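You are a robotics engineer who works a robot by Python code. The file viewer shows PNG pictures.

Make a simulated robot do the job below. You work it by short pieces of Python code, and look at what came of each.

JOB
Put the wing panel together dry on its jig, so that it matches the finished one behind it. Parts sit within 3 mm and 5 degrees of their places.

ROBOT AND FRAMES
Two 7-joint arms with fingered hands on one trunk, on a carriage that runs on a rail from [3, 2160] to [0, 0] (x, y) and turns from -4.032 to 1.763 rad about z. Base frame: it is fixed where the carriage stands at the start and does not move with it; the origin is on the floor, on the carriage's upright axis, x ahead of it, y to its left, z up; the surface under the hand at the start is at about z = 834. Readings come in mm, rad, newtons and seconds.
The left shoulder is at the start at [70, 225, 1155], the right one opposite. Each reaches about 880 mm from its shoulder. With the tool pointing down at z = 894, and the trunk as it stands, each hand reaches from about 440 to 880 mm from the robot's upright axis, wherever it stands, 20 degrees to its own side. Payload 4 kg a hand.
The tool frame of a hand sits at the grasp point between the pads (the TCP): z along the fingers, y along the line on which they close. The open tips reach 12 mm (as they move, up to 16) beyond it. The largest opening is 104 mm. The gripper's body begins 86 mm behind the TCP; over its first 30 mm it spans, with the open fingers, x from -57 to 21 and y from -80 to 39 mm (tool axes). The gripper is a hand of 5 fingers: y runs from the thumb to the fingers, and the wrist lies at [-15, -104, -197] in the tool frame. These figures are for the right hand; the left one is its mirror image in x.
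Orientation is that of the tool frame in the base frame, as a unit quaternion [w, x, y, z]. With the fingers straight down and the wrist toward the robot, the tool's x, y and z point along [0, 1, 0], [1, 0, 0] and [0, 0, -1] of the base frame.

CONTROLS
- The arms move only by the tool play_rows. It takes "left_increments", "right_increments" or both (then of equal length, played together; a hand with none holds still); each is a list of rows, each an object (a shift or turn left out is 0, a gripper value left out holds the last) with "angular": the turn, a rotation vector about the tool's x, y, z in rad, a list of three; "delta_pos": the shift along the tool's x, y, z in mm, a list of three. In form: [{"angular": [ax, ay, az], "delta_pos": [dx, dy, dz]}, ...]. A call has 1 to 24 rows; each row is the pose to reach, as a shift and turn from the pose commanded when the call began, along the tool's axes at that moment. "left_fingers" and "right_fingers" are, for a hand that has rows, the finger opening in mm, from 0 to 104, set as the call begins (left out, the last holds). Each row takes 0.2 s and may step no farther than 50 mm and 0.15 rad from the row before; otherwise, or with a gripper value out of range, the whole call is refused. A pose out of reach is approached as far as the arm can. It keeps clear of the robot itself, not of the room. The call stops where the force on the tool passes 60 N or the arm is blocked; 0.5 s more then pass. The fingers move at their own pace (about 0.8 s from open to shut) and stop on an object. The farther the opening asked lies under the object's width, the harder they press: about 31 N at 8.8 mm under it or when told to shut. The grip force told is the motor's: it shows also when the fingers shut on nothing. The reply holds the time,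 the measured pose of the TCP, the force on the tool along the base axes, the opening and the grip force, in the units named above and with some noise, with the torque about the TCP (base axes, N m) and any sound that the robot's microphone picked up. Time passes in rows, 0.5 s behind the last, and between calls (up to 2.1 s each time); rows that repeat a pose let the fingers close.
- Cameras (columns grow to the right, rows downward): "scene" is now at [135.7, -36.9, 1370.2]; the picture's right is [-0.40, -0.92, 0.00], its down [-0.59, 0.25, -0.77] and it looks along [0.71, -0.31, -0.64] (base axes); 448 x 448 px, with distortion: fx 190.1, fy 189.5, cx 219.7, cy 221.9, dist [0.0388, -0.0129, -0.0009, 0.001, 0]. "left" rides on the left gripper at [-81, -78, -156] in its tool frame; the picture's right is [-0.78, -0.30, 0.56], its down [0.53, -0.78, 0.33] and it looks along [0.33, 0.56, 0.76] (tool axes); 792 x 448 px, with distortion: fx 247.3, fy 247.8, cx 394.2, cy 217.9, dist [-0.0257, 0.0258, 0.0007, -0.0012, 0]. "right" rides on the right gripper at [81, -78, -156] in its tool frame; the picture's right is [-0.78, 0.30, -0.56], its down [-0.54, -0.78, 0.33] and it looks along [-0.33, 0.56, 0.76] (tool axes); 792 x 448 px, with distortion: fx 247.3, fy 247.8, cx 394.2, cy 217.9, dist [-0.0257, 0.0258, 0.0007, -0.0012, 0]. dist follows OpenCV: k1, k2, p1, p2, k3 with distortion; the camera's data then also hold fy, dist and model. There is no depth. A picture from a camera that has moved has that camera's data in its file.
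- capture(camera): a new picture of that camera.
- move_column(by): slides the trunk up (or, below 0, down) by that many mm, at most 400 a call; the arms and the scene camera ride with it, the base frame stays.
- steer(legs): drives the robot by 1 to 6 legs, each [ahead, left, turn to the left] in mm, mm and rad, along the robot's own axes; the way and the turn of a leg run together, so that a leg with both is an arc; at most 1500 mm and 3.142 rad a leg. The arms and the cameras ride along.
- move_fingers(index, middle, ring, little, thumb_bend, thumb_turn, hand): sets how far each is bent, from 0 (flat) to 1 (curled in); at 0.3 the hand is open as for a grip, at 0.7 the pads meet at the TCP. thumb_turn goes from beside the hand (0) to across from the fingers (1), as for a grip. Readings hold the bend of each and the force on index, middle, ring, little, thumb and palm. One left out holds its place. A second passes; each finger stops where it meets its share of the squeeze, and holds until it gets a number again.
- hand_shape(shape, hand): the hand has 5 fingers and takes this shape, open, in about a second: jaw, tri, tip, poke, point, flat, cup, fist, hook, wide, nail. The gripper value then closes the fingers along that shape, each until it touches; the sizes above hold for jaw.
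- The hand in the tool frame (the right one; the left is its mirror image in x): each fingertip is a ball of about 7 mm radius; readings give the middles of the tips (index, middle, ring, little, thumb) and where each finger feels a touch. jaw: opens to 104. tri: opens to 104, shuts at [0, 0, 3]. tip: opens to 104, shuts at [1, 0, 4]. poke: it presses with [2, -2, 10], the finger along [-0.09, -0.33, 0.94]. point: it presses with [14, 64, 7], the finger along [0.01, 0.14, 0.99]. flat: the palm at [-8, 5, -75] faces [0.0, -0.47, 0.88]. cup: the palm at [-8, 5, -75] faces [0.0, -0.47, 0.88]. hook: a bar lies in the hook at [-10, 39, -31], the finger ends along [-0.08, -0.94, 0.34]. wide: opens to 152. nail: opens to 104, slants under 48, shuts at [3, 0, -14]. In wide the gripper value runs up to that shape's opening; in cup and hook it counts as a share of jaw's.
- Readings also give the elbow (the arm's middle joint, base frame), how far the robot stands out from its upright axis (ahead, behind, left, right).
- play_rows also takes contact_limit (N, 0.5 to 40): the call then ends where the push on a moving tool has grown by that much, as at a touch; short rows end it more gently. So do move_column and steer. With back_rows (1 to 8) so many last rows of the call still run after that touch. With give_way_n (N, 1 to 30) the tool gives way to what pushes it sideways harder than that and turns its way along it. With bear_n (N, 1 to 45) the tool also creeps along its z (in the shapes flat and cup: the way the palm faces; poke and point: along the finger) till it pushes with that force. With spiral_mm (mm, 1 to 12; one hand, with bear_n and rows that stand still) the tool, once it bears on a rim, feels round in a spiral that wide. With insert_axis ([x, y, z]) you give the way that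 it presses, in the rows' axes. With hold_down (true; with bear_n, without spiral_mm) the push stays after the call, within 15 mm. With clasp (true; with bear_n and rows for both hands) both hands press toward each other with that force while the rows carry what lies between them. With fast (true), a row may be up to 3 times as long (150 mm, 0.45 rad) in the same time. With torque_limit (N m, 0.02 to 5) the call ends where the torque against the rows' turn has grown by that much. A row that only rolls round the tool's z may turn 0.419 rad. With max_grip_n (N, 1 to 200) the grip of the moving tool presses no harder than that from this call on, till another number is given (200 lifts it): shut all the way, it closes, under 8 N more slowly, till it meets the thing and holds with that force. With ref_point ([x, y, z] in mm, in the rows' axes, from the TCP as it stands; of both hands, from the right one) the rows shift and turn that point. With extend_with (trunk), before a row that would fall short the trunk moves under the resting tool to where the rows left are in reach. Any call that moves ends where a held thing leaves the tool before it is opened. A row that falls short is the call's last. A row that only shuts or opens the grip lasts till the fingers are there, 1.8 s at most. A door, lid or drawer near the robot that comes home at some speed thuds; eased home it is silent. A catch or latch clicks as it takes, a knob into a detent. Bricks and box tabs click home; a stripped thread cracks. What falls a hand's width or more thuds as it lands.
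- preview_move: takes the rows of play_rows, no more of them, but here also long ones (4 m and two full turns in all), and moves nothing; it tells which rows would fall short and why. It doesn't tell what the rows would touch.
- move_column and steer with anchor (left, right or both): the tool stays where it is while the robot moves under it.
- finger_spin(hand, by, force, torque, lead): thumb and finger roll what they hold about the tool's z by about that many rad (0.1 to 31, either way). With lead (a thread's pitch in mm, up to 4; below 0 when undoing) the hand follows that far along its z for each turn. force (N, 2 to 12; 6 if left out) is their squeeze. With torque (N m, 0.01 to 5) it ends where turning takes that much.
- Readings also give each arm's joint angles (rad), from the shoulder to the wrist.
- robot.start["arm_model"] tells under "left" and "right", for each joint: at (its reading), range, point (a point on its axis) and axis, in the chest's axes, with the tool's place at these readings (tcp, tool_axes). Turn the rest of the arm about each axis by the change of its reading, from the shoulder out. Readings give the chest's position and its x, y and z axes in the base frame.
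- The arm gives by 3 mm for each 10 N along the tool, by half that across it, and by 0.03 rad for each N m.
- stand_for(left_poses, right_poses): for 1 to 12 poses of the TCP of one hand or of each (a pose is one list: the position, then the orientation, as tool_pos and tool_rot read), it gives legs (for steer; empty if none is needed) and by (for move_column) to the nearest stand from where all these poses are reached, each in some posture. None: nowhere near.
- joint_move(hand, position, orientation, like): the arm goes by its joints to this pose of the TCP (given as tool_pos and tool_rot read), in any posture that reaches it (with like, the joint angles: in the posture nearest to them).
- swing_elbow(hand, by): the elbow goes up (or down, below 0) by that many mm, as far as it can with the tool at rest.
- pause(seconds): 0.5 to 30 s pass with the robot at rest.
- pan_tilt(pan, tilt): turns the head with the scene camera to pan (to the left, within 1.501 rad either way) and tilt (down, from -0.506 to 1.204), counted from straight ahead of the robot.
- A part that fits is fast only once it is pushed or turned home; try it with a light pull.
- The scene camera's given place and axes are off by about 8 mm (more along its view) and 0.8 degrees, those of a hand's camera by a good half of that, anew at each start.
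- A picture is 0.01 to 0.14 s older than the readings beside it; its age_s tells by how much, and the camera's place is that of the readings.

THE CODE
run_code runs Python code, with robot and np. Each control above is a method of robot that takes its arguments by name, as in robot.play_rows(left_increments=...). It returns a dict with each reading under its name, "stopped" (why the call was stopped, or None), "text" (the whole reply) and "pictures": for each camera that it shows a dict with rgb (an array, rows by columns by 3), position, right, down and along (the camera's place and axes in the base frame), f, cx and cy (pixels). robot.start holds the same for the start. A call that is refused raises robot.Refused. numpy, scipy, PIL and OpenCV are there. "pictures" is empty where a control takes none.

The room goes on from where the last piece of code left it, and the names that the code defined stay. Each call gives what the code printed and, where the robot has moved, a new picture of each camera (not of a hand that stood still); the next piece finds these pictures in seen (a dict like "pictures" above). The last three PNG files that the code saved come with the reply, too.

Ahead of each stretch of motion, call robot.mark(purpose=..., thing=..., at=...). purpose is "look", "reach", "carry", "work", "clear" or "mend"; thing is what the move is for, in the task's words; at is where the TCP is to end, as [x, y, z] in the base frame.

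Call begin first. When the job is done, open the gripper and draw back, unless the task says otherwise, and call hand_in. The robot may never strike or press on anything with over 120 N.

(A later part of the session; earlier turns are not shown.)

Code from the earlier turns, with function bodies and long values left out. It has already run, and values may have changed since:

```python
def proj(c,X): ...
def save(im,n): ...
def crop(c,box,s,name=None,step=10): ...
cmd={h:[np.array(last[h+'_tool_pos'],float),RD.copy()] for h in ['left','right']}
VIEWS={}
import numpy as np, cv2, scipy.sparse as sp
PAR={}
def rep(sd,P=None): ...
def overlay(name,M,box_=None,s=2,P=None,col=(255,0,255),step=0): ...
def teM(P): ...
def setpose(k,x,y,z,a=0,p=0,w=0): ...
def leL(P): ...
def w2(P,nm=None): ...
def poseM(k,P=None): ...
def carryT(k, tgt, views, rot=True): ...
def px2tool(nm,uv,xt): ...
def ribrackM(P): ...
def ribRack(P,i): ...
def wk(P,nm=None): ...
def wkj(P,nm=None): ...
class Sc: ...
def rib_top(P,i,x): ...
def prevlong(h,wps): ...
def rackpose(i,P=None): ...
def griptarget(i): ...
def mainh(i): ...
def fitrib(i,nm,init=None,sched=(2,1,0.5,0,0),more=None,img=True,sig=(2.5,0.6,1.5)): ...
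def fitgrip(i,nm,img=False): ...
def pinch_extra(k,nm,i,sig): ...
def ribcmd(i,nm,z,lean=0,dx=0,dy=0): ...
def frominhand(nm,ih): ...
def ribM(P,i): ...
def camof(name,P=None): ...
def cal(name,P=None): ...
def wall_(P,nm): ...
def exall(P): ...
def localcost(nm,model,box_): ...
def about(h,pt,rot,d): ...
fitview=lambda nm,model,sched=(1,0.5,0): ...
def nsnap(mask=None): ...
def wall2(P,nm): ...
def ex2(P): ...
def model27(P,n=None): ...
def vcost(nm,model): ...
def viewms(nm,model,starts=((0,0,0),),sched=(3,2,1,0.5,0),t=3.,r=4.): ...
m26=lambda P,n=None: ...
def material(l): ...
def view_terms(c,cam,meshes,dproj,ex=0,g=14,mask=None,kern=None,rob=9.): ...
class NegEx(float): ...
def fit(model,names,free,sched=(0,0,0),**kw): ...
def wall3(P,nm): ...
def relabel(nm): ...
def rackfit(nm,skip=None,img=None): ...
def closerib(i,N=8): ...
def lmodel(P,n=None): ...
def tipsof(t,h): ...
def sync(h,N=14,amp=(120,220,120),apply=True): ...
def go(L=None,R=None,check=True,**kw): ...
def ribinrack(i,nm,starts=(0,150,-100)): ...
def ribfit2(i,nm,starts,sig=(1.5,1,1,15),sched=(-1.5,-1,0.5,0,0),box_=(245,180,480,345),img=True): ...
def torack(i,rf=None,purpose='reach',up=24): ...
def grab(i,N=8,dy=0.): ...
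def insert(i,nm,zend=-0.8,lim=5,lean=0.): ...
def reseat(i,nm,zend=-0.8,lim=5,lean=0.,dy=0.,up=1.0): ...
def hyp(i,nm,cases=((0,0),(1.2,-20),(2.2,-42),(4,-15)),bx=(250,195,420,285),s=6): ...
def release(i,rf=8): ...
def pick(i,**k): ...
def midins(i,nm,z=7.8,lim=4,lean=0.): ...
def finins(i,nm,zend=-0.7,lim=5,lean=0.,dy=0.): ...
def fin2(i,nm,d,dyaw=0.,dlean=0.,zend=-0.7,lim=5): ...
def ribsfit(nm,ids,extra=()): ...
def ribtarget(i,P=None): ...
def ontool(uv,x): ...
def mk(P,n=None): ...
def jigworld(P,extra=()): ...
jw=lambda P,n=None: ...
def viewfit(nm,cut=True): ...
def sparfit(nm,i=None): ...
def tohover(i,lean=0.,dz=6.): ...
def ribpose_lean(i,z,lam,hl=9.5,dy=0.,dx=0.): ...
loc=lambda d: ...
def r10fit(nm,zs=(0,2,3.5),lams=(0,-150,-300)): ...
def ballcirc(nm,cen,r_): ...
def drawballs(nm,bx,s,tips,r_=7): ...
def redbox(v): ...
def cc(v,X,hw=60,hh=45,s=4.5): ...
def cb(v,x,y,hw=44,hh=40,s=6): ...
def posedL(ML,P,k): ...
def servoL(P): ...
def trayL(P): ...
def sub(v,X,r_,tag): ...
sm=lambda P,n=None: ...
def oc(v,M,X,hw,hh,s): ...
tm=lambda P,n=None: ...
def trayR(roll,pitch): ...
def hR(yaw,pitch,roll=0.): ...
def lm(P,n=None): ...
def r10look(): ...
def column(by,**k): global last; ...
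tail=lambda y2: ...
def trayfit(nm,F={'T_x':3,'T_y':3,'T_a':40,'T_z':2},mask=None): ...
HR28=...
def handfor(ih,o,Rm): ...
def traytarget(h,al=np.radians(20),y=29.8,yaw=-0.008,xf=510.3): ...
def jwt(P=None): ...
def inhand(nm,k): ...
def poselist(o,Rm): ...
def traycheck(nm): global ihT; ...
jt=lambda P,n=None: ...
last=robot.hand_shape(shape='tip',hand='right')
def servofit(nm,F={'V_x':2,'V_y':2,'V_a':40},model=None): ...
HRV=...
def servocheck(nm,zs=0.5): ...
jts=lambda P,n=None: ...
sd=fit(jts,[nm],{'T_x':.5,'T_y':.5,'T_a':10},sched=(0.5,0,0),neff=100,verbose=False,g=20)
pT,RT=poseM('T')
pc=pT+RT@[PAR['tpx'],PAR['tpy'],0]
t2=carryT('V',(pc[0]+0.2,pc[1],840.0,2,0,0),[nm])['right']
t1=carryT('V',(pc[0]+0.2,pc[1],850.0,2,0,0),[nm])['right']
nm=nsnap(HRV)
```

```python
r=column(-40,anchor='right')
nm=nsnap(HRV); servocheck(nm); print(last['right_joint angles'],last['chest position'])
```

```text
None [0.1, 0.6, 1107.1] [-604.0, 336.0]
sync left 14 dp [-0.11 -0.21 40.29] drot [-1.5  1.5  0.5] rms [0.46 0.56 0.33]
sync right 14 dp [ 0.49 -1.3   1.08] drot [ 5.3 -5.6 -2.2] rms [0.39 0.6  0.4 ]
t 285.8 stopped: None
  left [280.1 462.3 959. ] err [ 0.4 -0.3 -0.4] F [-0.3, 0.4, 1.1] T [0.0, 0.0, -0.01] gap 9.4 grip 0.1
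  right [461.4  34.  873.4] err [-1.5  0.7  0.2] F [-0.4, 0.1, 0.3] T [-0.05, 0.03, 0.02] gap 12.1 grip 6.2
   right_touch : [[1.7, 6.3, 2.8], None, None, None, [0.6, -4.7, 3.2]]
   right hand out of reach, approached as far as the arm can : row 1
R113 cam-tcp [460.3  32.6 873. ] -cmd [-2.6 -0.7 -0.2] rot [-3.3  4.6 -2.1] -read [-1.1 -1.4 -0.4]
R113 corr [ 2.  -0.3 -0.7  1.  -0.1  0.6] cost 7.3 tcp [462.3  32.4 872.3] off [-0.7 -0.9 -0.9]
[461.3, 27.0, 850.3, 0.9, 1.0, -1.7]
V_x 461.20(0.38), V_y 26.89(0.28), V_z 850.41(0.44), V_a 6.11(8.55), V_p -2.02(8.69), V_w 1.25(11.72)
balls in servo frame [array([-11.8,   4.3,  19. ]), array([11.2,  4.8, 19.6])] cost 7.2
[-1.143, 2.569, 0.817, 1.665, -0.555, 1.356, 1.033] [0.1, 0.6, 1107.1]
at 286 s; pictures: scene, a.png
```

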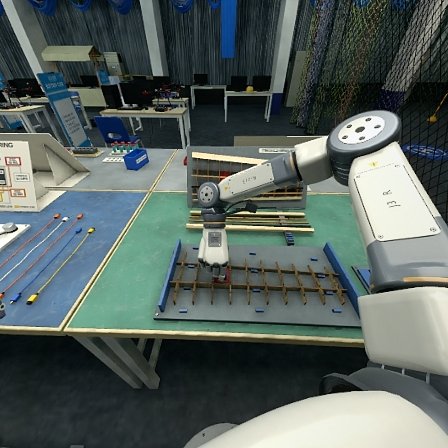

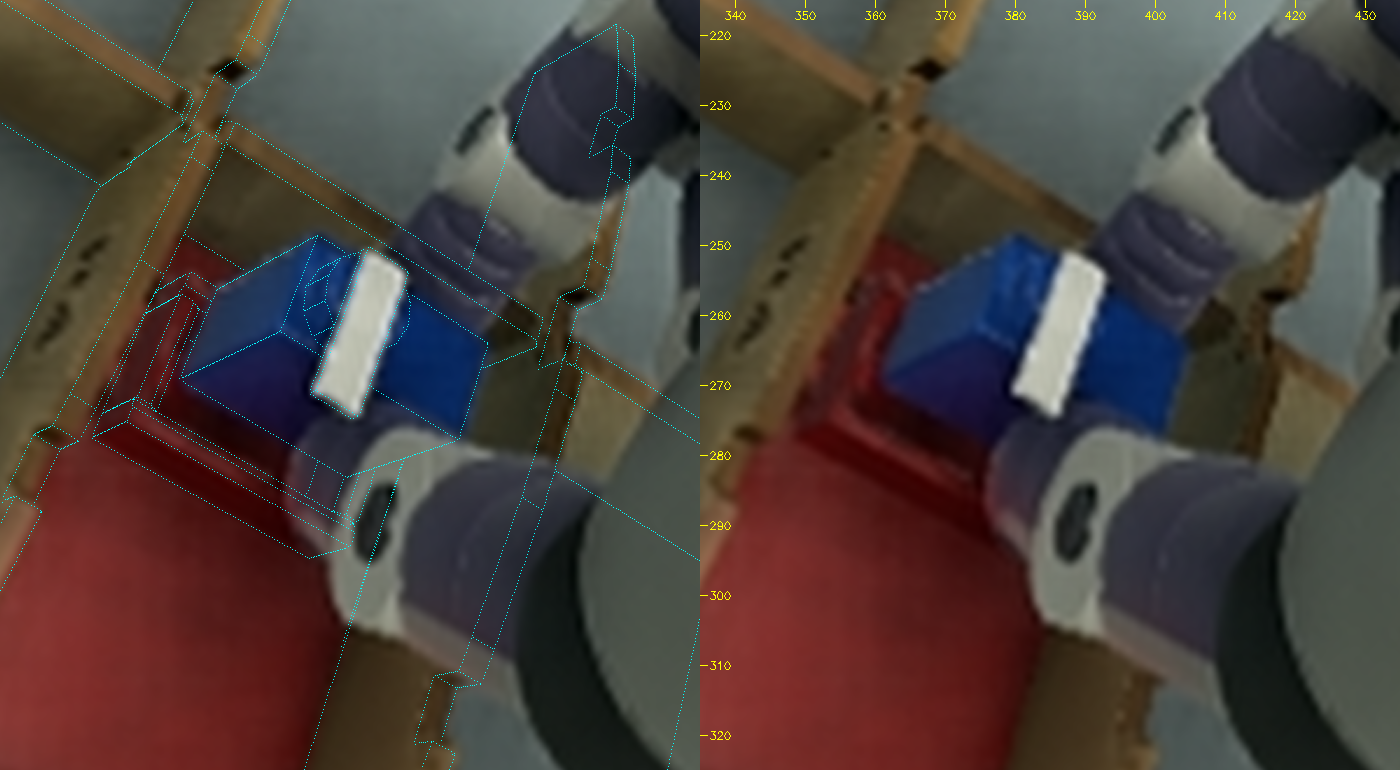

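```python
print(last['text'][-700:])
am=robot.start['arm_model']['right']; print([ (j['range']) for j in am['joints']] if 'joints' in am else am)
print(last['right_elbow'])
p,R=cmd['right']
for d in ([0,3,0],[0,-10,0],[0,0,10],[0,0,30],[0,0,-10],[10,0,0],[-10,0,0],[0,3,-10],[0,10,0]):
    print(d,end=' '); prevlong('right',[(p+d,R)])
```

```text
, 1.0, 1.0, 0.66, 1.0]
right_finger forces: [4.1, 0.0, 0.1, 0.1, 4.2, 0.1]
right_fingertips: [[0.9, 12.8, 3.4], [-8.5, -1.7, -58.4], [-24.4, -3.9, -65.7], [-38.0, -6.0, -71.1], [0.8, -10.2, 2.0]]
right_touch: [[1.7, 6.3, 2.8], -, -, -, [0.6, -4.7, 3.2]]
right_joint angles: [-1.143, 2.569, 0.817, 1.665, -0.555, 1.356, 1.033]
right_elbow: [479.6, -210.7, 1215.8]
right hand out of reach, approached as far as the arm can: row 1
trunk travel left (down, up): [-604.0, 336.0]
robot x, y, heading: [-1.0, 0.3, 0.444]
stands out: [1129.0, 228.0, 2207.0, 477.0]
chest position: [0.1, 0.6, 1107.1]
chest axes: [[0.9052, 0.4251, 0.0], [-0.4251, 0.9052, 0.0], [0.0, 0.0, 1.0]]
head pan, tilt: [-0.407, 0.691]
{'at': [0.25587, 1.84726, 0.39305, 2.23699, -1.37462, 1.40551, -2.38639], 'range': [[-1.15192, 2.96706], [-0.40143, 2.56563], [-2.56563, 2.56563], [0.03491, 2.51327], [-2.86234, 2.86234], [-2.00713, 2.00713], [-3.00197, 3.00197]], 'point': [[70.0, -155.0, 0.0], [70.0, -225.0, 0.0], [62.9, -323.1, 26.9], [62.5, -550.0, 101.6], [140.1, -494.6, 143.8], [286.3, -347.3, 209.3], [319.4, -347.3, 165.4]], 'axis': [[0.0, -1.0, 0.0], [-0.9674, 0.0, -0.2531], [-0.0691, -0.962, 0.264], [-0.5954, 0.2521, 0.7628], [0.672, 0.6766, 0.3009], [-0.5479, 0.7277, -0.4126], [0.602, 0.0005, -0.7985]], 'slides': [False, False, False, False, False, False, False], 'tcp': [390.8, -332.2, 12.1], 'tool_axes': [[-0.0008, 1.0, 0.0], [1.0, 0.0008, 0.0002], [0.0002, 0.0, -1.0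]]}
[479.6, -210.7, 1215.8]
[0, 3, 0] every row is in reach
[0, -10, 0] every row is in reach
[0, 0, 10] every row is in reach
[0, 0, 30] every row is in reach
[0, 0, -10] right hand would fall short: row 1 (row 1: joint 1, 2 at its end (1 is at the shoulder); short by 7.0 mm and 0.0 rad; another posture of the arm reaches the last pose; with extend_with the robot looks for a place from which the rows are in reach)
[10, 0, 0] every row is in reach
[-10, 0, 0] every row is in reach
[0, 3, -10] right hand would fall short: row 1 (row 1: joint 1, 2 at its end (1 is at the shoulder); short by 9.0 mm and 0.0 rad; another posture of the arm reaches the last pose; with extend_with the robot looks for a place from which the rows are in reach)
[0, 10, 0] right hand would fall short: row 1 (row 1: joint 1, 2 at its end (1 is at the shoulder); short by 9.0 mm and 0.0 rad; another posture of the arm reaches the last pose; with extend_with the robot looks for a place from which the rows are in reach)
at 286 s; pictures: scene
```

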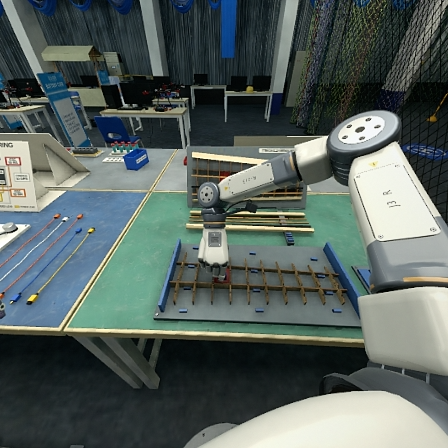

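```python
robot.mark(purpose='mend',thing='servo',at=[462.5,34.7,870])
t1=carryT('V',(pc[0]+0.2,pc[1],850.0,2,0,0),[nm])['right']; print(t1[0])
r=go(R=[(t1[0]+[0,-1,30],t1[1])],step=15)
r=column(-32,contact_limit=3)
nm=nsnap(HRV); servocheck(nm); print(last['right_joint angles'],last['chest position'])
```

```text
[463.386  35.7   872.762]
t 286.7 stopped: None
  right [462.9  33.9 902.5] err [-0.5 -0.8 -0.3] F [0.3, -0.1, 0.2] T [0.03, -0.02, 0.06] gap 11.9 grip 5.8
   right_touch : [[0.5, 7.5, 3.1], None, None, None, [0.6, -5.0, 3.2]]
sync right 14 dp [-0.28  0.01 -0.03] drot [-1.2  3.   1.7] rms [0.39 0.62 0.42]
None [-1.2, -0.2, 1079.7] [-572.0, 368.0]
sync left 14 dp [-0.01  0.16  0.05] drot [ 2.   0.1 -0.1] rms [0.44 0.52 0.38]
sync right 14 dp [ 0.49 -0.05  0.39] drot [-0.2 -1.7 -0.6] rms [0.44 0.61 0.44]
t 289.3 stopped: None
  left [281.  462.4 928.7] err [ 1.3 -0.4  1.2] F [-0.2, 0.3, -0.1] T [0.0, -0.02, 0.02] gap 9.4 grip 0.1
  right [462.8  35.1 870.9] err [-0.8  0.4 -0.2] F [0.2, 0.4, -0.1] T [0.01, 0.03, -0.01] gap 11.9 grip 5.6
   right_touch : [[1.3, 7.1, 2.4], None, None, None, [0.4, -5.5, 2.3]]
R114 cam-tcp [462.   33.3 871.3] -cmd [-1.6 -1.4  0.1] rot [-3.4  3.7 -0.8] -read [-0.8 -1.8  0.4]
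R114 corr [ 1.5  0.3 -0.1  0.5 -0.1  1.7] cost 7.2 tcp [463.5  33.5 871.2] off [-0.1 -1.2  0. ]
[462.5, 28.1, 849.1, 0.3, 1.0, -2.4]
V_x 462.78(0.38), V_y 28.27(0.27), V_z 849.25(0.45), V_a 31.94(8.37), V_p 0.76(8.78), V_w 1.01(11.66)
balls in servo frame [array([-12.1,   4.4,  19. ]), array([10.9,  4.3, 19.6])] cost 7.1
[-1.11, 2.553, 0.855, 1.665, -0.546, 1.412, 1.065] [-1.2, -0.2, 1079.7]
at 289 s; pictures: scene, left, a.png
```

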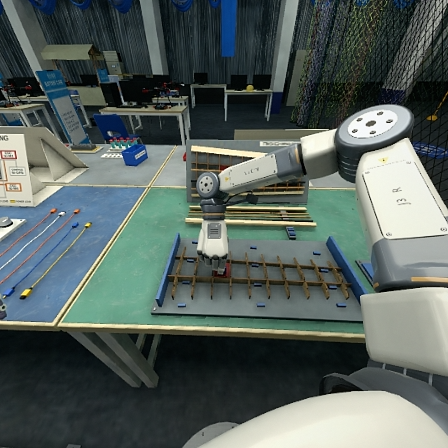

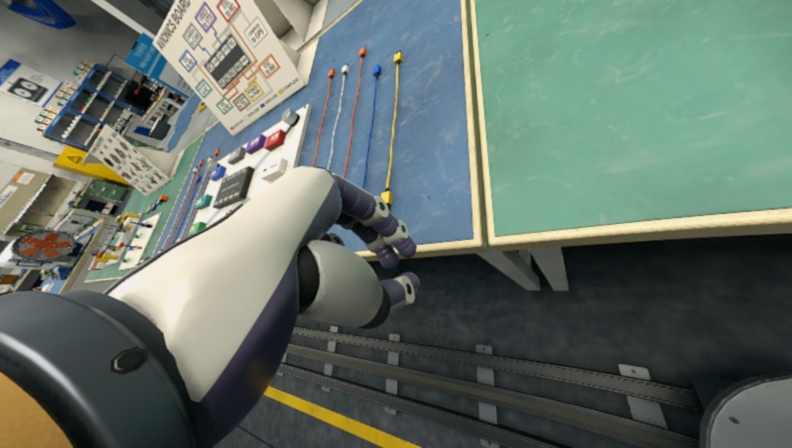

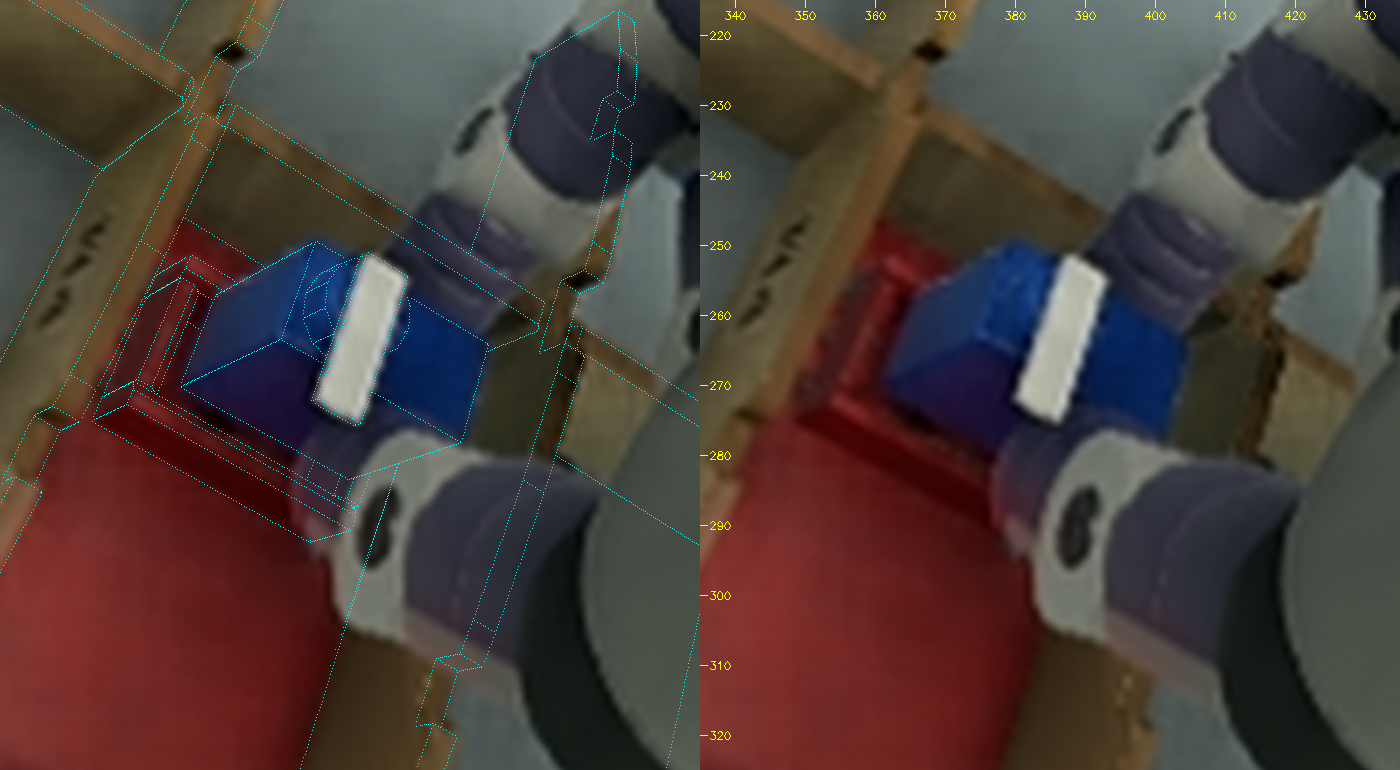

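```python
robot.mark(purpose='carry',thing='servo',at=[462.5,35.7,862])
ihV=inhand(nm,'V')
t1=carryT('V',(pc[0]+0.2,pc[1],845.3,8,0,0),[nm])['right']; print(t1[0])
r=go(R=[t1],n=3,contact_limit=2)
nm=nsnap(HRV); servocheck(nm); print(last['right_joint angles'],last['chest position'])
```

```text
[462.593  35.741 867.177]
t 290.2 stopped: None
  right [462.6  36.3 868.4] err [0.  0.6 1.2] F [0.3, 0.2, 0.7] T [0.02, 0.01, -0.04] gap 11.9 grip 5.5
   right_touch : [[0.9, 7.4, 3.0], None, None, None, [0.3, -5.4, 3.1]]
sync right 14 dp [-0.17 -0.04 -0.04] drot [-0.2  1.   0.7] rms [0.43 0.62 0.42]
R115 cam-tcp [460.9  34.9 866.8] -cmd [-1.6 -0.8 -0.4] rot [-3.7  3.6  0.3] -read [-1.7 -1.4 -1.6]
R115 corr [ 2.  -0.2  0.7  0.9 -0.1  3.5] cost 7.1 tcp [462.6  34.5 867.6] off [ 0.2 -1.2  0.4]
[461.8, 29.3, 845.6, 11.6, -0.2, 0.8]
V_x 462.34(0.39), V_y 29.46(0.30), V_z 845.71(0.45), V_a 0.24(8.59), V_p 5.95(9.60), V_w -21.68(11.92)
balls in servo frame [array([-12.2,   4.2,  19.2]), array([10.8,  4.4, 19.2])] cost 7.0
[-1.114, 2.55, 0.85, 1.67, -0.543, 1.393, 1.079] [-1.3, -0.1, 1079.7]
at 290 s; pictures: scene, right, a.png
```

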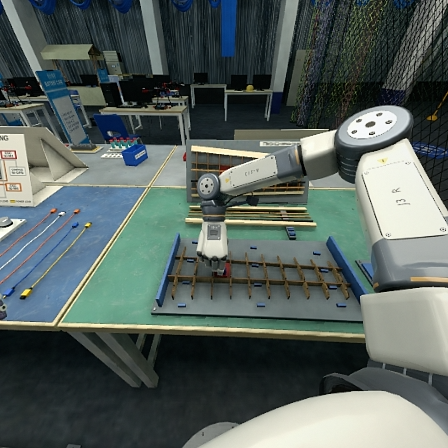

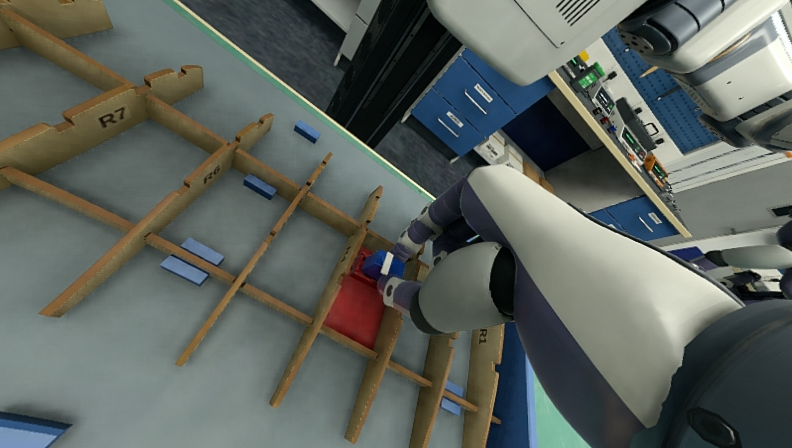

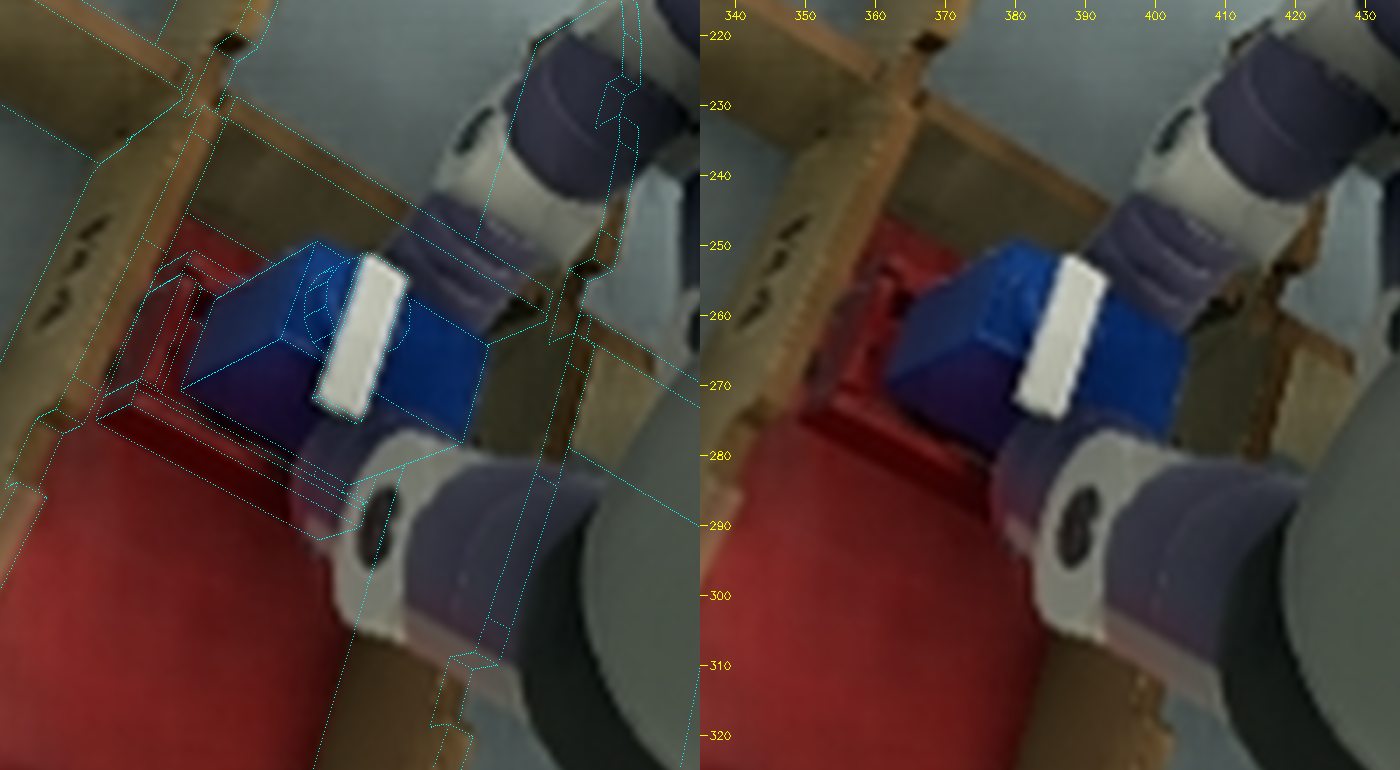

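```python
p,R=cmd['right']; p=p.copy()
r=go(R=[(p+[-0.3,-0.1,-6.2],R)],n=4,contact_limit=1.8)
nm=nsnap(HRV); servocheck(nm); print(last['right_joint angles'],last['right_finger forces'])
```

```text
t 291.6 stopped: None
  right [461.6  36.2 861.5] err [-0.5  0.6  0.6] F [-0.2, 0.2, -0.3] T [0.01, 0.01, 0.0] gap 12.0 grip 5.9
   right_touch : [[0.8, 6.8, 2.8], None, None, None, [-0.3, -4.7, 2.7]]
sync right 14 dp [-0.05  0.06  0.01] drot [-0.1 -0.2 -0.6] rms [0.35 0.58 0.45]
R116 cam-tcp [461.5  34.1 861.2] -cmd [-0.6 -1.5  0.2] rot [-1.5  3.2  1.8] -read [-0.1 -2.1 -0.3]
R116 corr [ 0.8 -0.2 -1.  -0.3  0.2  0.7] cost 6.8 tcp [462.2  33.8 860.2] off [ 0.2 -1.9 -0.7]
[461.5, 28.6, 838.3, 9.8, 0.8, 0.5]
V_x 461.25(0.52), V_y 28.96(0.45), V_z 838.28(0.44), V_a 16.21(9.11), V_p 14.54(14.71), V_w 4.73(14.68)
balls in servo frame [array([-12. ,   4.3,  18.9]), array([11.1,  4.2, 19.6])] cost 6.8
[-1.124, 2.553, 0.843, 1.67, -0.548, 1.379, 1.072] [4.2, 0.0, 0.0, 0.0, 4.0, 0.1]
at 292 s; pictures: scene, right, a.png
```

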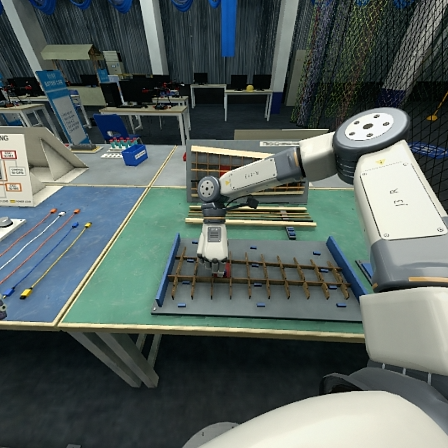

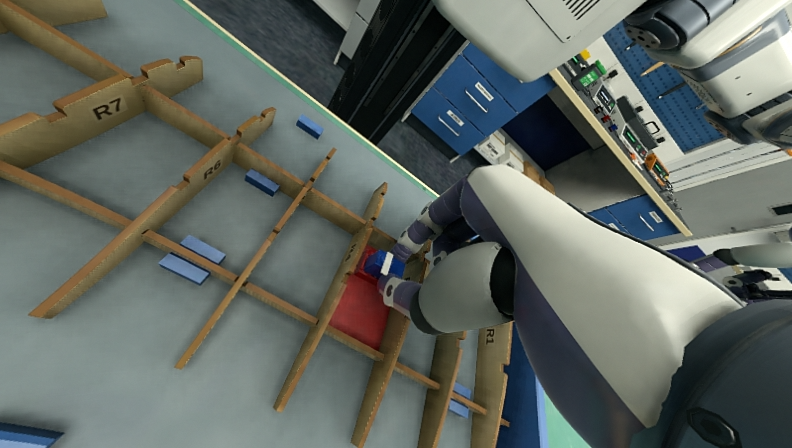

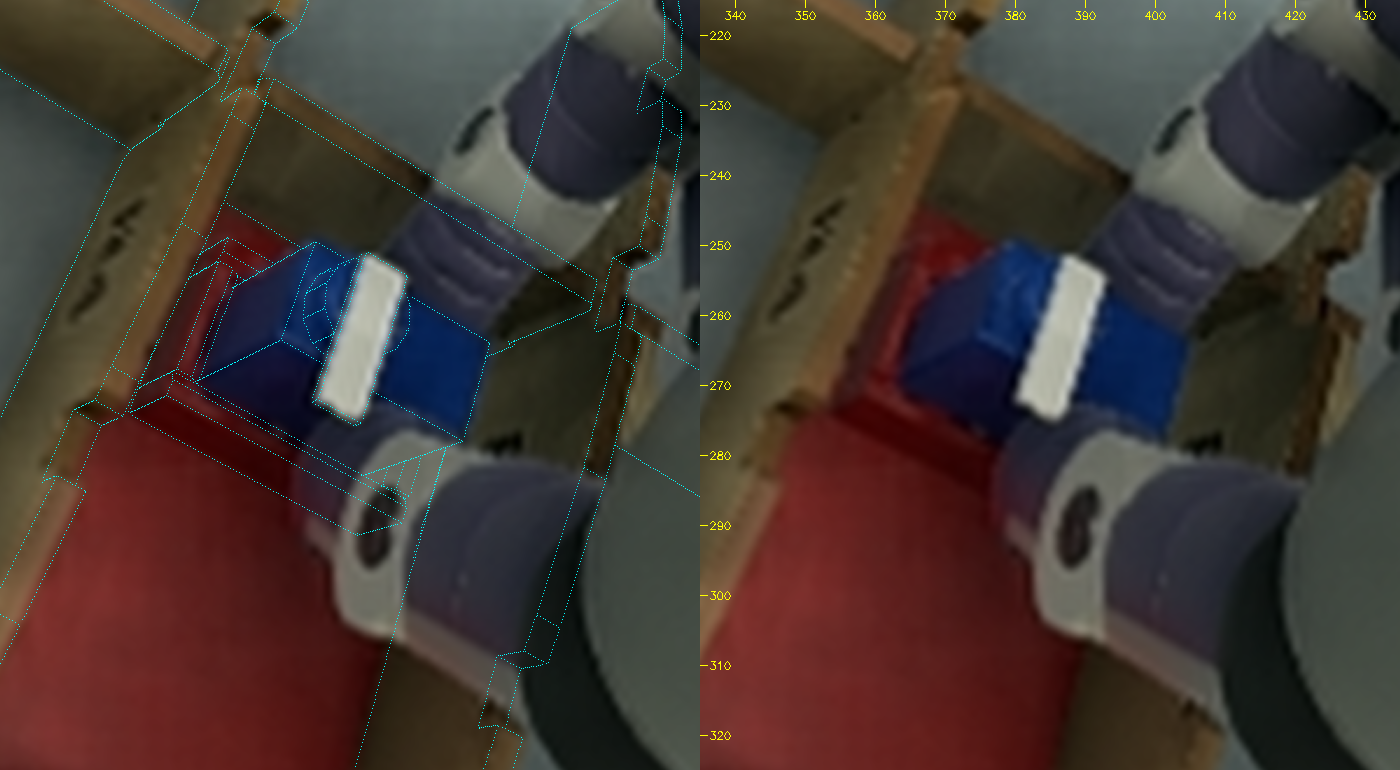

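```python
p,R=cmd['right']; p=p.copy(); R=R.copy()
robot.mark(purpose='clear',thing='servo',at=[float(x) for x in p+[0,0,30]])
b=last['right_bend']; print(b)
last=robot.move_fingers(thumb_bend=b[4]-0.045,hand='right'); print(last['right_fingertips'],last['right_finger forces'],last.get('right_touch'),last['right_ft_force'])
sync('right')
r=go(R=[(p+[-0.3,0,6],R),(p+[-1,0,28],R)],step=9,rad=2)
nm=nsnap(HR28); viewfit(nm,cut=False)
setpose('V',pc[0],pc[1],835.1,8,0,0); servofit(nm,{'V_x':1,'V_y':1,'V_z':2,'V_a':40,'V_p':30,'V_w':30},model=jts)
bx=(325,215,425,325)
save(np.hstack([overlay(nm,jts(PAR),bx,7,col=(0,255,255)),crop(VIEWS[nm],bx,7)]),'a.png')
```

```text
[0.67, 1.0, 1.0, 1.0, 0.66, 1.0]
[[1.3, 12.3, 4.0], [-8.5, -1.7, -58.4], [-24.4, -3.9, -65.7], [-36.1, -5.6, -71.3], [-0.3, -18.4, 2.8]] [0.0, 0.0, 0.1, 0.0, 0.1, 0.0] None [0.5, 0.2, 0.4]
sync right 14 dp [-0.47  0.2  -0.16] drot [-0.4  2.7 -0.3] rms [0.43 0.49 0.39]
t 293.9 stopped: None
  right [461.2  34.5 888.6] err [ 0.1 -1.2 -0.3] F [-0.6, 0.2, 0.0] T [0.01, -0.02, -0.03] gap 16.7 grip 0.0
sync right 14 dp [ 0.06  0.11 -0.04] drot [ 0.5  0.1 -0.3] rms [0.47 0.5  0.39]
R117 cam-tcp [461.1  34.9 887.7] -cmd [-0.  -0.9 -1.2] rot [-4.6  2.9  1.1] -read [-0.1  0.4 -0.9]
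R117 corr [ 0.9 -1.   0.   1.6 -0.3  1.5] cost 8.0 tcp [461.9  34.1 887.9] off [ 0.8 -1.7 -1. ]
V_x 461.38(0.58), V_y 29.81(0.53), V_z 835.26(0.96), V_a 5.41(7.35), V_p 4.99(13.41), V_w 26.28(13.98)
balls in servo frame [array([-13.2,   3.2,  48.7]), array([19.8,  5.1, 49.9])] cost 7.3
at 294 s; pictures: scene, right, a.png
```

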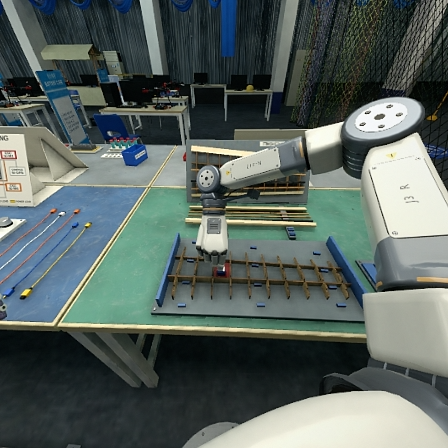

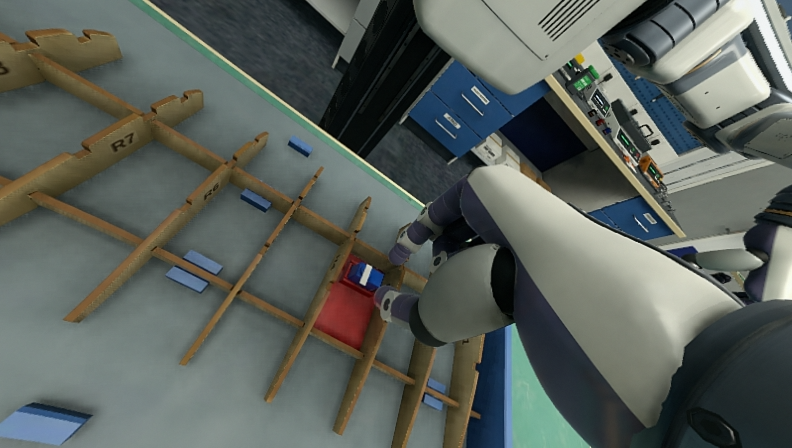

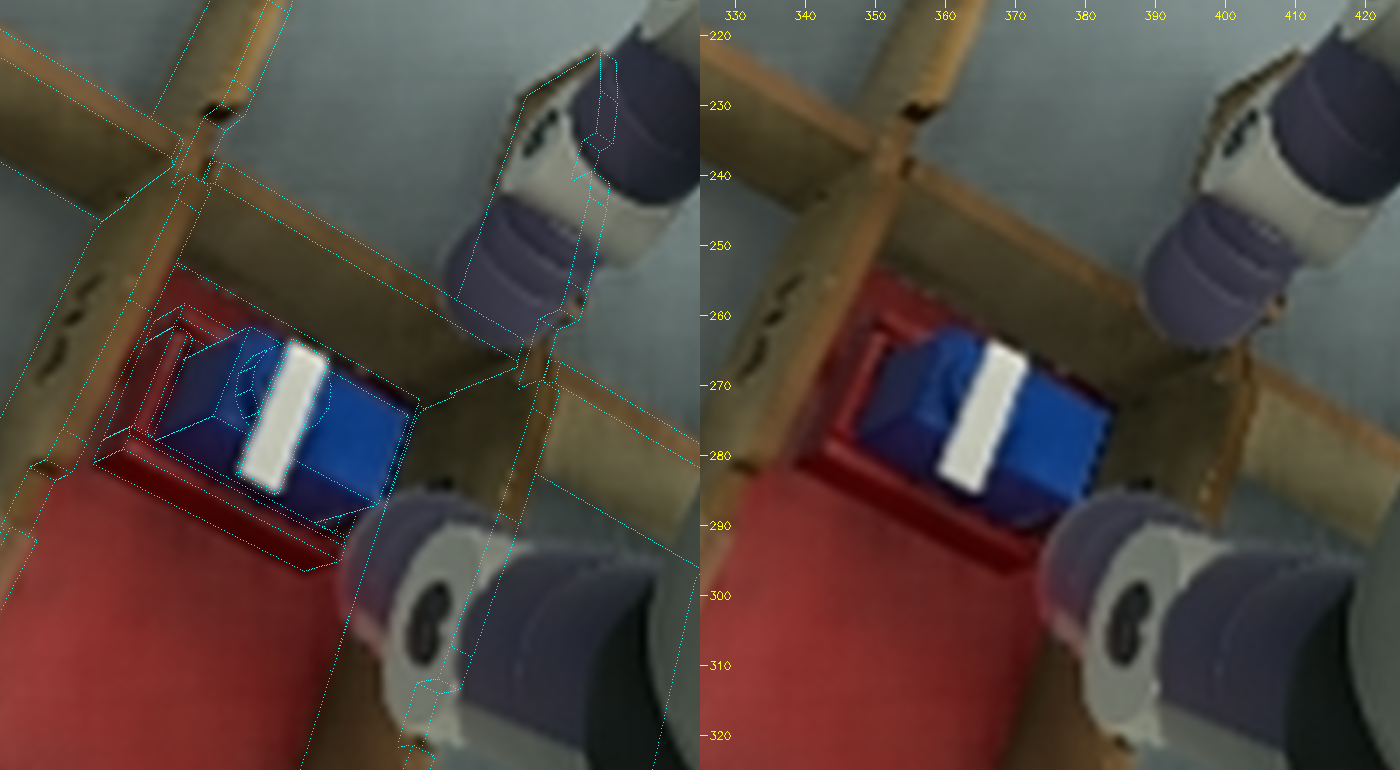

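```python
setpose('V',461.4,29.6,835.1,5,0,0)
ribsfit(nm,[3,4,5,6,7,8])
print({k:round(float(v),2) for k,v in PAR.items() if '.' not in k and not k.startswith(('B','Q','V_','T_'))})
```

```text
B3 [441.1  54.8 832.7  -5.8  -9.3   0. ] nominal y 54.3 7.38
B4 [441.2   4.2 832.7  -3.7 -12.3   0. ] nominal y 4.3 7.28
B5 [441.2 -45.4 832.7  -7.1  -4.7   0. ] nominal y -45.7 7.24
B6 [441.1 -95.5 832.7  -5.7 -10.5   0. ] nominal y -95.7 7.2
B7 [ 441.  -144.7  832.7   -8.1   19.8    0. ] nominal y -145.7 6.79
B8 [ 440.9 -194.5  832.7   -5.9   19.2    0. ] nominal y -195.7 6.75
{'zt': 819.15, 'zp': 832.58, 'jyaw': -1.59, 'jy': -70.73, 'px0': 351.55, 'px1': 619.58, 'pyL': 263.59, 'pyR': 272.86, 'wi': 249.65, 'ww': 7.88, 'wh': 36.78, 'wx0': 365.41, 'wx1': 605.75, 'bl': 19.98, 'bh': 8.05, 'bw': 6.98, 'bg': 4.05, 'bc': 0.83, 'bcz': 2.7, 'st': 199.78, 'xm': 440.6, 'xr': 506.83, 'sr': 57.36, 'xle': 381.72, 'sle': -40.83, 'xte': 572.64, 'ste': 93.88, 'sw': 7.4, 'ry': -70.92, 'rs': 149.51, 'rw': 22.87, 'rx0': 635.99, 'rx1': 839.78, 'zr': 832.49, 'ryaw': -1.29, 'hw': 4.97, 'hh': 6.1, 'hl': 20.17, 'xs1': 649.96, 'xs2': 675.0, 'ts': 3.04, 'sL': 248.68, 'sy1': -70.97, 'sy2': -70.85, 'h1r': 27.15, 'h1t': 14.63, 'h2r': 13.95, 'h2t': 13.66, 'pit': 50.0, 'slw': 4.03, 'xst1': 752.61, 'xst2': 776.74, 'stw': 5.0, 'sth': 4.06, 'xcap': 728.22, 'capw': 7.78, 'caph': 5.34, 'yst': -70.7, 'sf1': 0.35, 'sf2': 0.54, 'slc': 0.92, 'lex0': 694.18, 'lex1': 706.64, 'lehr': 20.82, 'leht': 12.37, 'tex0': 801.52, 'tex1': 827.22, 'tehr': 9.4, 'teht': 6.01, 'yle': -71.1, 'yte': -70.12, 'teh1': 0.59, 'len0': 9.0, 'lexm': -0.75, 'lefm': 0.89, 'sb1': 7.37, 'sb2': 7.48, 'sh': 8.27, 'sc': 1.8, 'scz': 2.39, 'ote': -2.39, 'ole': -0.67, 'wc': 0.68, 'teLr': 0.0, 'lexr': 693.0, 'lext': 693.0, 'lefr': 0.5, 'left': 0.6, 'slcz':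 1.26, 'lemr': 5.44, 'lemt': -0.6, 'lezr': 16.1, 'lezt': 8.94, 'teL': 250.97, 'S1_x': 441.31, 'S1_y': -69.63, 'S1_z': 832.67, 'S1_a': -1.7, 'S1_p': -0.6, 'S1_w': -9.1, 'S2_x': 507.33, 'S2_y': -70.49, 'S2_z': 832.76, 'S2_a': -58.42, 'S2_p': -0.03, 'S2_w': -8.28, 'LE_x': 696.71, 'LE_y': -72.21, 'LE_z': 832.6, 'LE_a': -12.86, 'LE_p': 0.0, 'LE_w': 0.0, 'un': -46.08, 'ut': 106.32, 'ks': 0.87, 'u1': -27.34, 'u2': 40.46, 'n1w': 7.12, 'n1d': 3.98, 'n2d': 3.91, 'ncw': 9.91, 'ncd': 4.69, 'bsw': 4.65, 'bsd': 8.69, 'tr': 3.0, 'd0': 65.93, 'd1': 56.83, 'H0': 16.93, 'H1': 20.26, 'H2': 25.32, 'H3': 26.4, 'H4': 26.68, 'H5': 26.3, 'H6': 24.7, 'H7': 21.41, 'H8': 16.97, 'H9': 8.54, 'kx0': 395.71, 'kx1': 543.19, 'ky0': -427.38, 'kp': 34.05, 'kz': 826.17, 'kh': 7.65, 'kbx0': 415.09, 'kbx1': 523.76, 'kg': 5.69, 'kyaw': -2.03, 'ke0': 33.5, 'ke1': 35.29, 'kx': 441.42, 'bsc': 0.94, 'q1x': 0.0, 'q1y': 0.0, 'q1p': 0.0, 'q2x': -0.15, 'q2y': 0.0, 'q2p': 0.0, 'q3x': -0.18, 'q3y': 0.43, 'q3p': 136.15, 'q4x': 0.0, 'q4y': 0.0, 'q4p': 0.0, 'q5x': 0.0, 'q5y': 0.0, 'q5p': 0.0, 'q6x': 0.0, 'q6y': 0.0, 'q6p': 0.0, 'q7x': 0.0, 'q7y': 0.0, 'q7p': 0.0, 'q8x': 0.0, 'q8y': 0.0, 'q8p': 0.0, 'q9x': 0.0, 'q9y': 0.0, 'q9p': 0.0, 'q10x': 0.0, 'q10y': 0.0, 'q10p': 0.0, 'dm': 0.15, 'bsw2': 4.43, 'H6_x': 439.45, 'H6_y': -70.62, 'H6_z': 873.76, 'H6_a': -2.7, 'H6_p': 2.8, 'H6_w': 54.0, 'H11_x': 505.55, 'H11_y': -71.0, 'H11_z': 875.07, 'H11_a': -54.0, 'H11_p': 14.0, 'H11_w': -6.0, 'H18_x': 439.08, 'H18_y': 159.84, 'H18_z': 859.83, 'H18_a': -50.4, 'H18_p': 51.66, 'H18_w': -0.93, 'H20_x': 438.67, 'H20_y': 153.75, 'H20_z': 860.35, 'H20_a': -29.63, 'H20_p': 53.31, 'H20_w': -1.31, 'H25_x': 442.74, 'H25_y': 153.91, 'H25_z': 832.7, 'H25_a': -7.5, 'H25_p': 68.44, 'H25_w': 0.0, 'H23_x': 441.81, 'H23_y': 155.12, 'H23_z': 841.21, 'H23_a':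 -1.78, 'H23_p': 39.73, 'H23_w': -7.51, 'H27_x': 441.67, 'H27_y': -662.26, 'H27_z': 832.07, 'H27_a': -9.18, 'H27_p': -143.63, 'H27_w': 0.64, 'H17_x': 441.9, 'H17_y': -494.5, 'H17_z': 832.2, 'H17_a': -2.0, 'H17_p': -100.0, 'H17_w': 0.0, 'vt': 11.16, 'vl': 22.14, 'vh': 21.19, 'vr': 4.93, 'vy': -5.33, 'vh2': 25.32, 'vh3': 26.52, 'vx0': -4.44, 'vx1': 11.53, 'vw': 5.01, 'tw': 45.21, 'tt': 2.38, 'tl': 67.35, 'tsl': 55.68, 'tpx': 17.82, 'tpa': 12.91, 'tpb': 23.89, 'tpw': 2.99, 'tph': 11.33, 'tpc': 1.21, 'tpcz': 0.97, 'tpy': -0.09}
at 294 s; pictures: none, as the robot has not moved
```

```python
print(list(VIEWS))
save(crop(VIEWS['R109'],(130,0,290,210),6),'a.png')
save(crop(VIEWS['R105'],(520,0,792,170),4),'b.png')
```

```text
['S0', 'R0', 'L0', 'R1', 'L1', 'S1', 'L2', 'R2', 'R3', 'L4', 'R4', 'L5', 'R5', 'L6', 'R6', 'L7', 'R7', 'L8', 'R8', 'S8', 'L9', 'R9', 'L10', 'R10', 'L11', 'R11', 'L12', 'R12', 'L13', 'R13', 'R14', 'R15', 'R16', 'R17', 'R18', 'R19', 'R20', 'R21', 'R22', 'R23', 'R24', 'R25', 'R26', 'R27', 'R28', 'Sx', 'R29', 'R30', 'R31', 'R32', 'R33', 'R34', 'R35', 'R36', 'R37', 'R38', 'R39', 'R40', 'R41', 'R42', 'R43', 'R44', 'R45', 'R46', 'R47', 'R48', 'R49', 'R50', 'R51', 'R52', 'R53', 'R54', 'R55', 'R56', 'R57', 'R58', 'R59', 'R60', 'R61', 'R62', 'R63', 'R64', 'R65', 'R66', 'R67', 'R68', 'R69', 'R70', 'R71', 'R72', 'R73', 'R74', 'R75', 'R76', 'R77', 'R78', 'R79', 'R80', 'R81', 'R82', 'R83', 'R84', 'R85', 'R86', 'R87', 'R88', 'R89', 'R41v', 'R69v', 'R75v', 'R81v', 'R83v', 'R87v', 'R1v', 'R26t', 'R29t', 'R55t', 'R67t', 'R14t', 'R49t', 'R1t', 'R90', 'R91', 'R92', 'R93', 'R94', 'R95', 'R96', 'Sy', 'R97', 'R98', 'R99', 'R100', 'R101', 'R102', 'R103', 'R104', 'R105', 'R106', 'R107', 'S107', 'R108', 'R109', 'R110', 'R111', 'R112', 'R113', 'R114', 'R115', 'R116', 'R117']
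at 294 s; pictures: a.png, b.png
```

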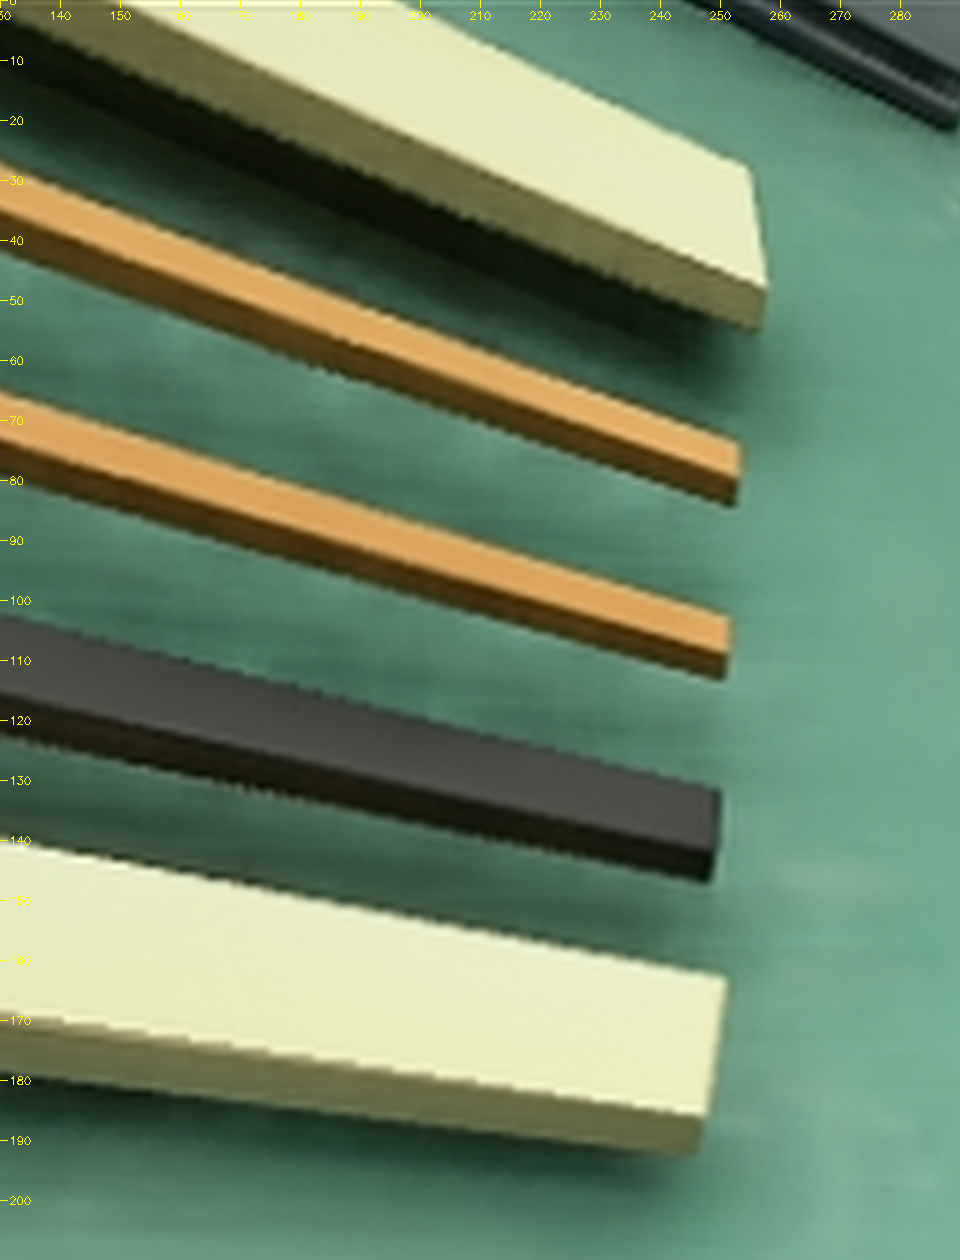

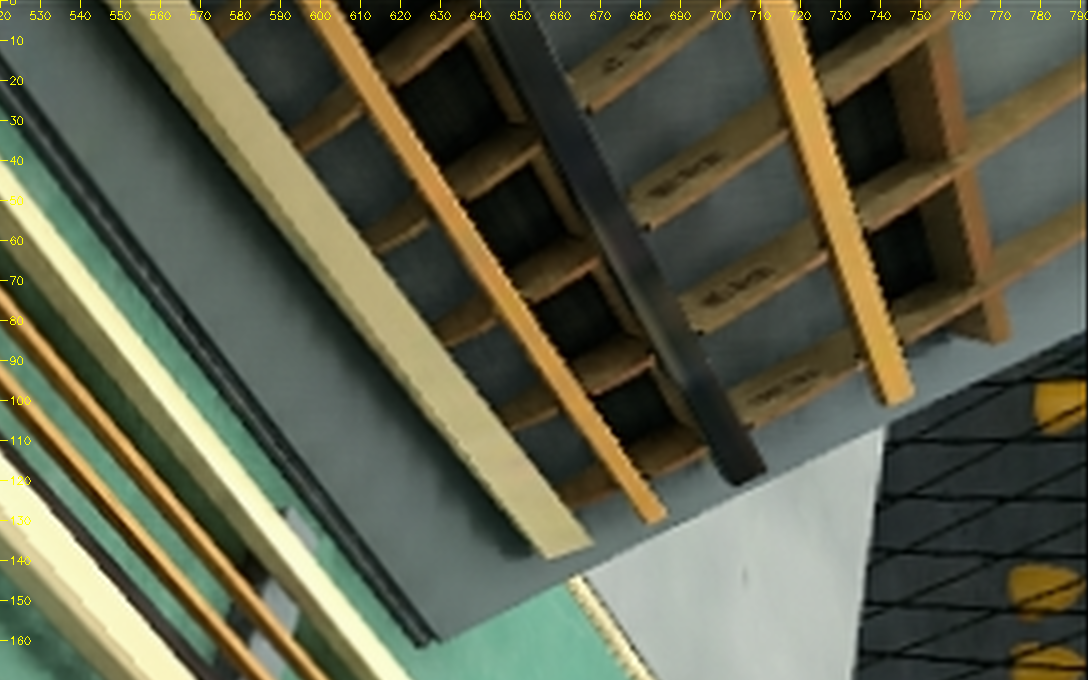

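```python
def vis(pt):
    out=[]
    for v,c in VIEWS.items():
        if v[0]=='S' or v[-1] in 'vt' or 'mask' not in c: continue
        cc_=cal(v); d=np.array(pt)-np.array(cc_['position']); 
        if d@np.array(cc_['along'])<0.3*np.linalg.norm(d): continue
        u=np.ravel(proj(cc_,pt))
        if 10<u[0]<780 and 10<u[1]<440 and c['mask'][int(u[1]),int(u[0])]: out.append((round(float(np.linalg.norm(d))),v,u.round().tolist(),np.round(cc_['position']).tolist()))
    return sorted(out)
for pt in [(706,177,842),(700,-320,838),(812,180,836),(812,-321,835)]:
    print(pt); 
    for o in vis(pt)[:7]: print('  ',o)
```

```text
(706, 177, 842)
   (358, 'L1', [442.0, 327.0], [502.0, 53.0, 1109.0])
   (411, 'L8', [298.0, 141.0], [370.0, 3.0, 1002.0])
   (414, 'L7', [302.0, 144.0], [370.0, 3.0, 1010.0])
   (429, 'L6', [319.0, 155.0], [369.0, 4.0, 1043.0])
   (579, 'L0', [391.0, 263.0], [468.0, -77.0, 1304.0])
(700, -320, 838)
   (163, 'R109', [249.0, 178.0], [624.0, -310.0, 982.0])
   (184, 'R110', [244.0, 193.0], [619.0, -309.0, 1004.0])
   (193, 'R108', [244.0, 202.0], [624.0, -310.0, 1015.0])
   (272, 'R91', [74.0, 24.0], [542.0, -180.0, 1010.0])
   (285, 'R75', [105.0, 10.0], [537.0, -167.0, 1015.0])
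   (354, 'R1', [348.0, 325.0], [515.0, -187.0, 1110.0])
   (575, 'L0', [629.0, 122.0], [468.0, -77.0, 1304.0])
(812, 180, 836)
   (432, 'L1', [423.0, 276.0], [502.0, 53.0, 1109.0])
   (466, 'L12', [287.0, 163.0], [427.0, -34.0, 989.0])
   (466, 'L13', [287.0, 163.0], [427.0, -33.0, 989.0])
   (504, 'L8', [295.0, 108.0], [370.0, 3.0, 1002.0])
   (507, 'L7', [298.0, 111.0], [370.0, 3.0, 1010.0])
   (520, 'L6', [314.0, 122.0], [369.0, 4.0, 1043.0])
   (635, 'L0', [379.0, 228.0], [468.0, -77.0, 1304.0])
(812, -321, 835)
   (239, 'R109', [258.0, 41.0], [624.0, -310.0, 982.0])
   (256, 'R110', [254.0, 69.0], [619.0, -309.0, 1004.0])
   (261, 'R108', [253.0, 79.0], [624.0, -310.0, 1015.0])
   (426, 'R1', [360.0, 265.0], [515.0, -187.0, 1110.0])
   (471, 'R12', [492.0, 140.0], [424.0, -100.0, 984.0])
   (471, 'R13', [492.0, 140.0], [423.0, -100.0, 983.0])
   (486, 'R11', [473.0, 154.0], [422.0, -100.0, 1023.0])
at 294 s; pictures: none, as the robot has not moved
```

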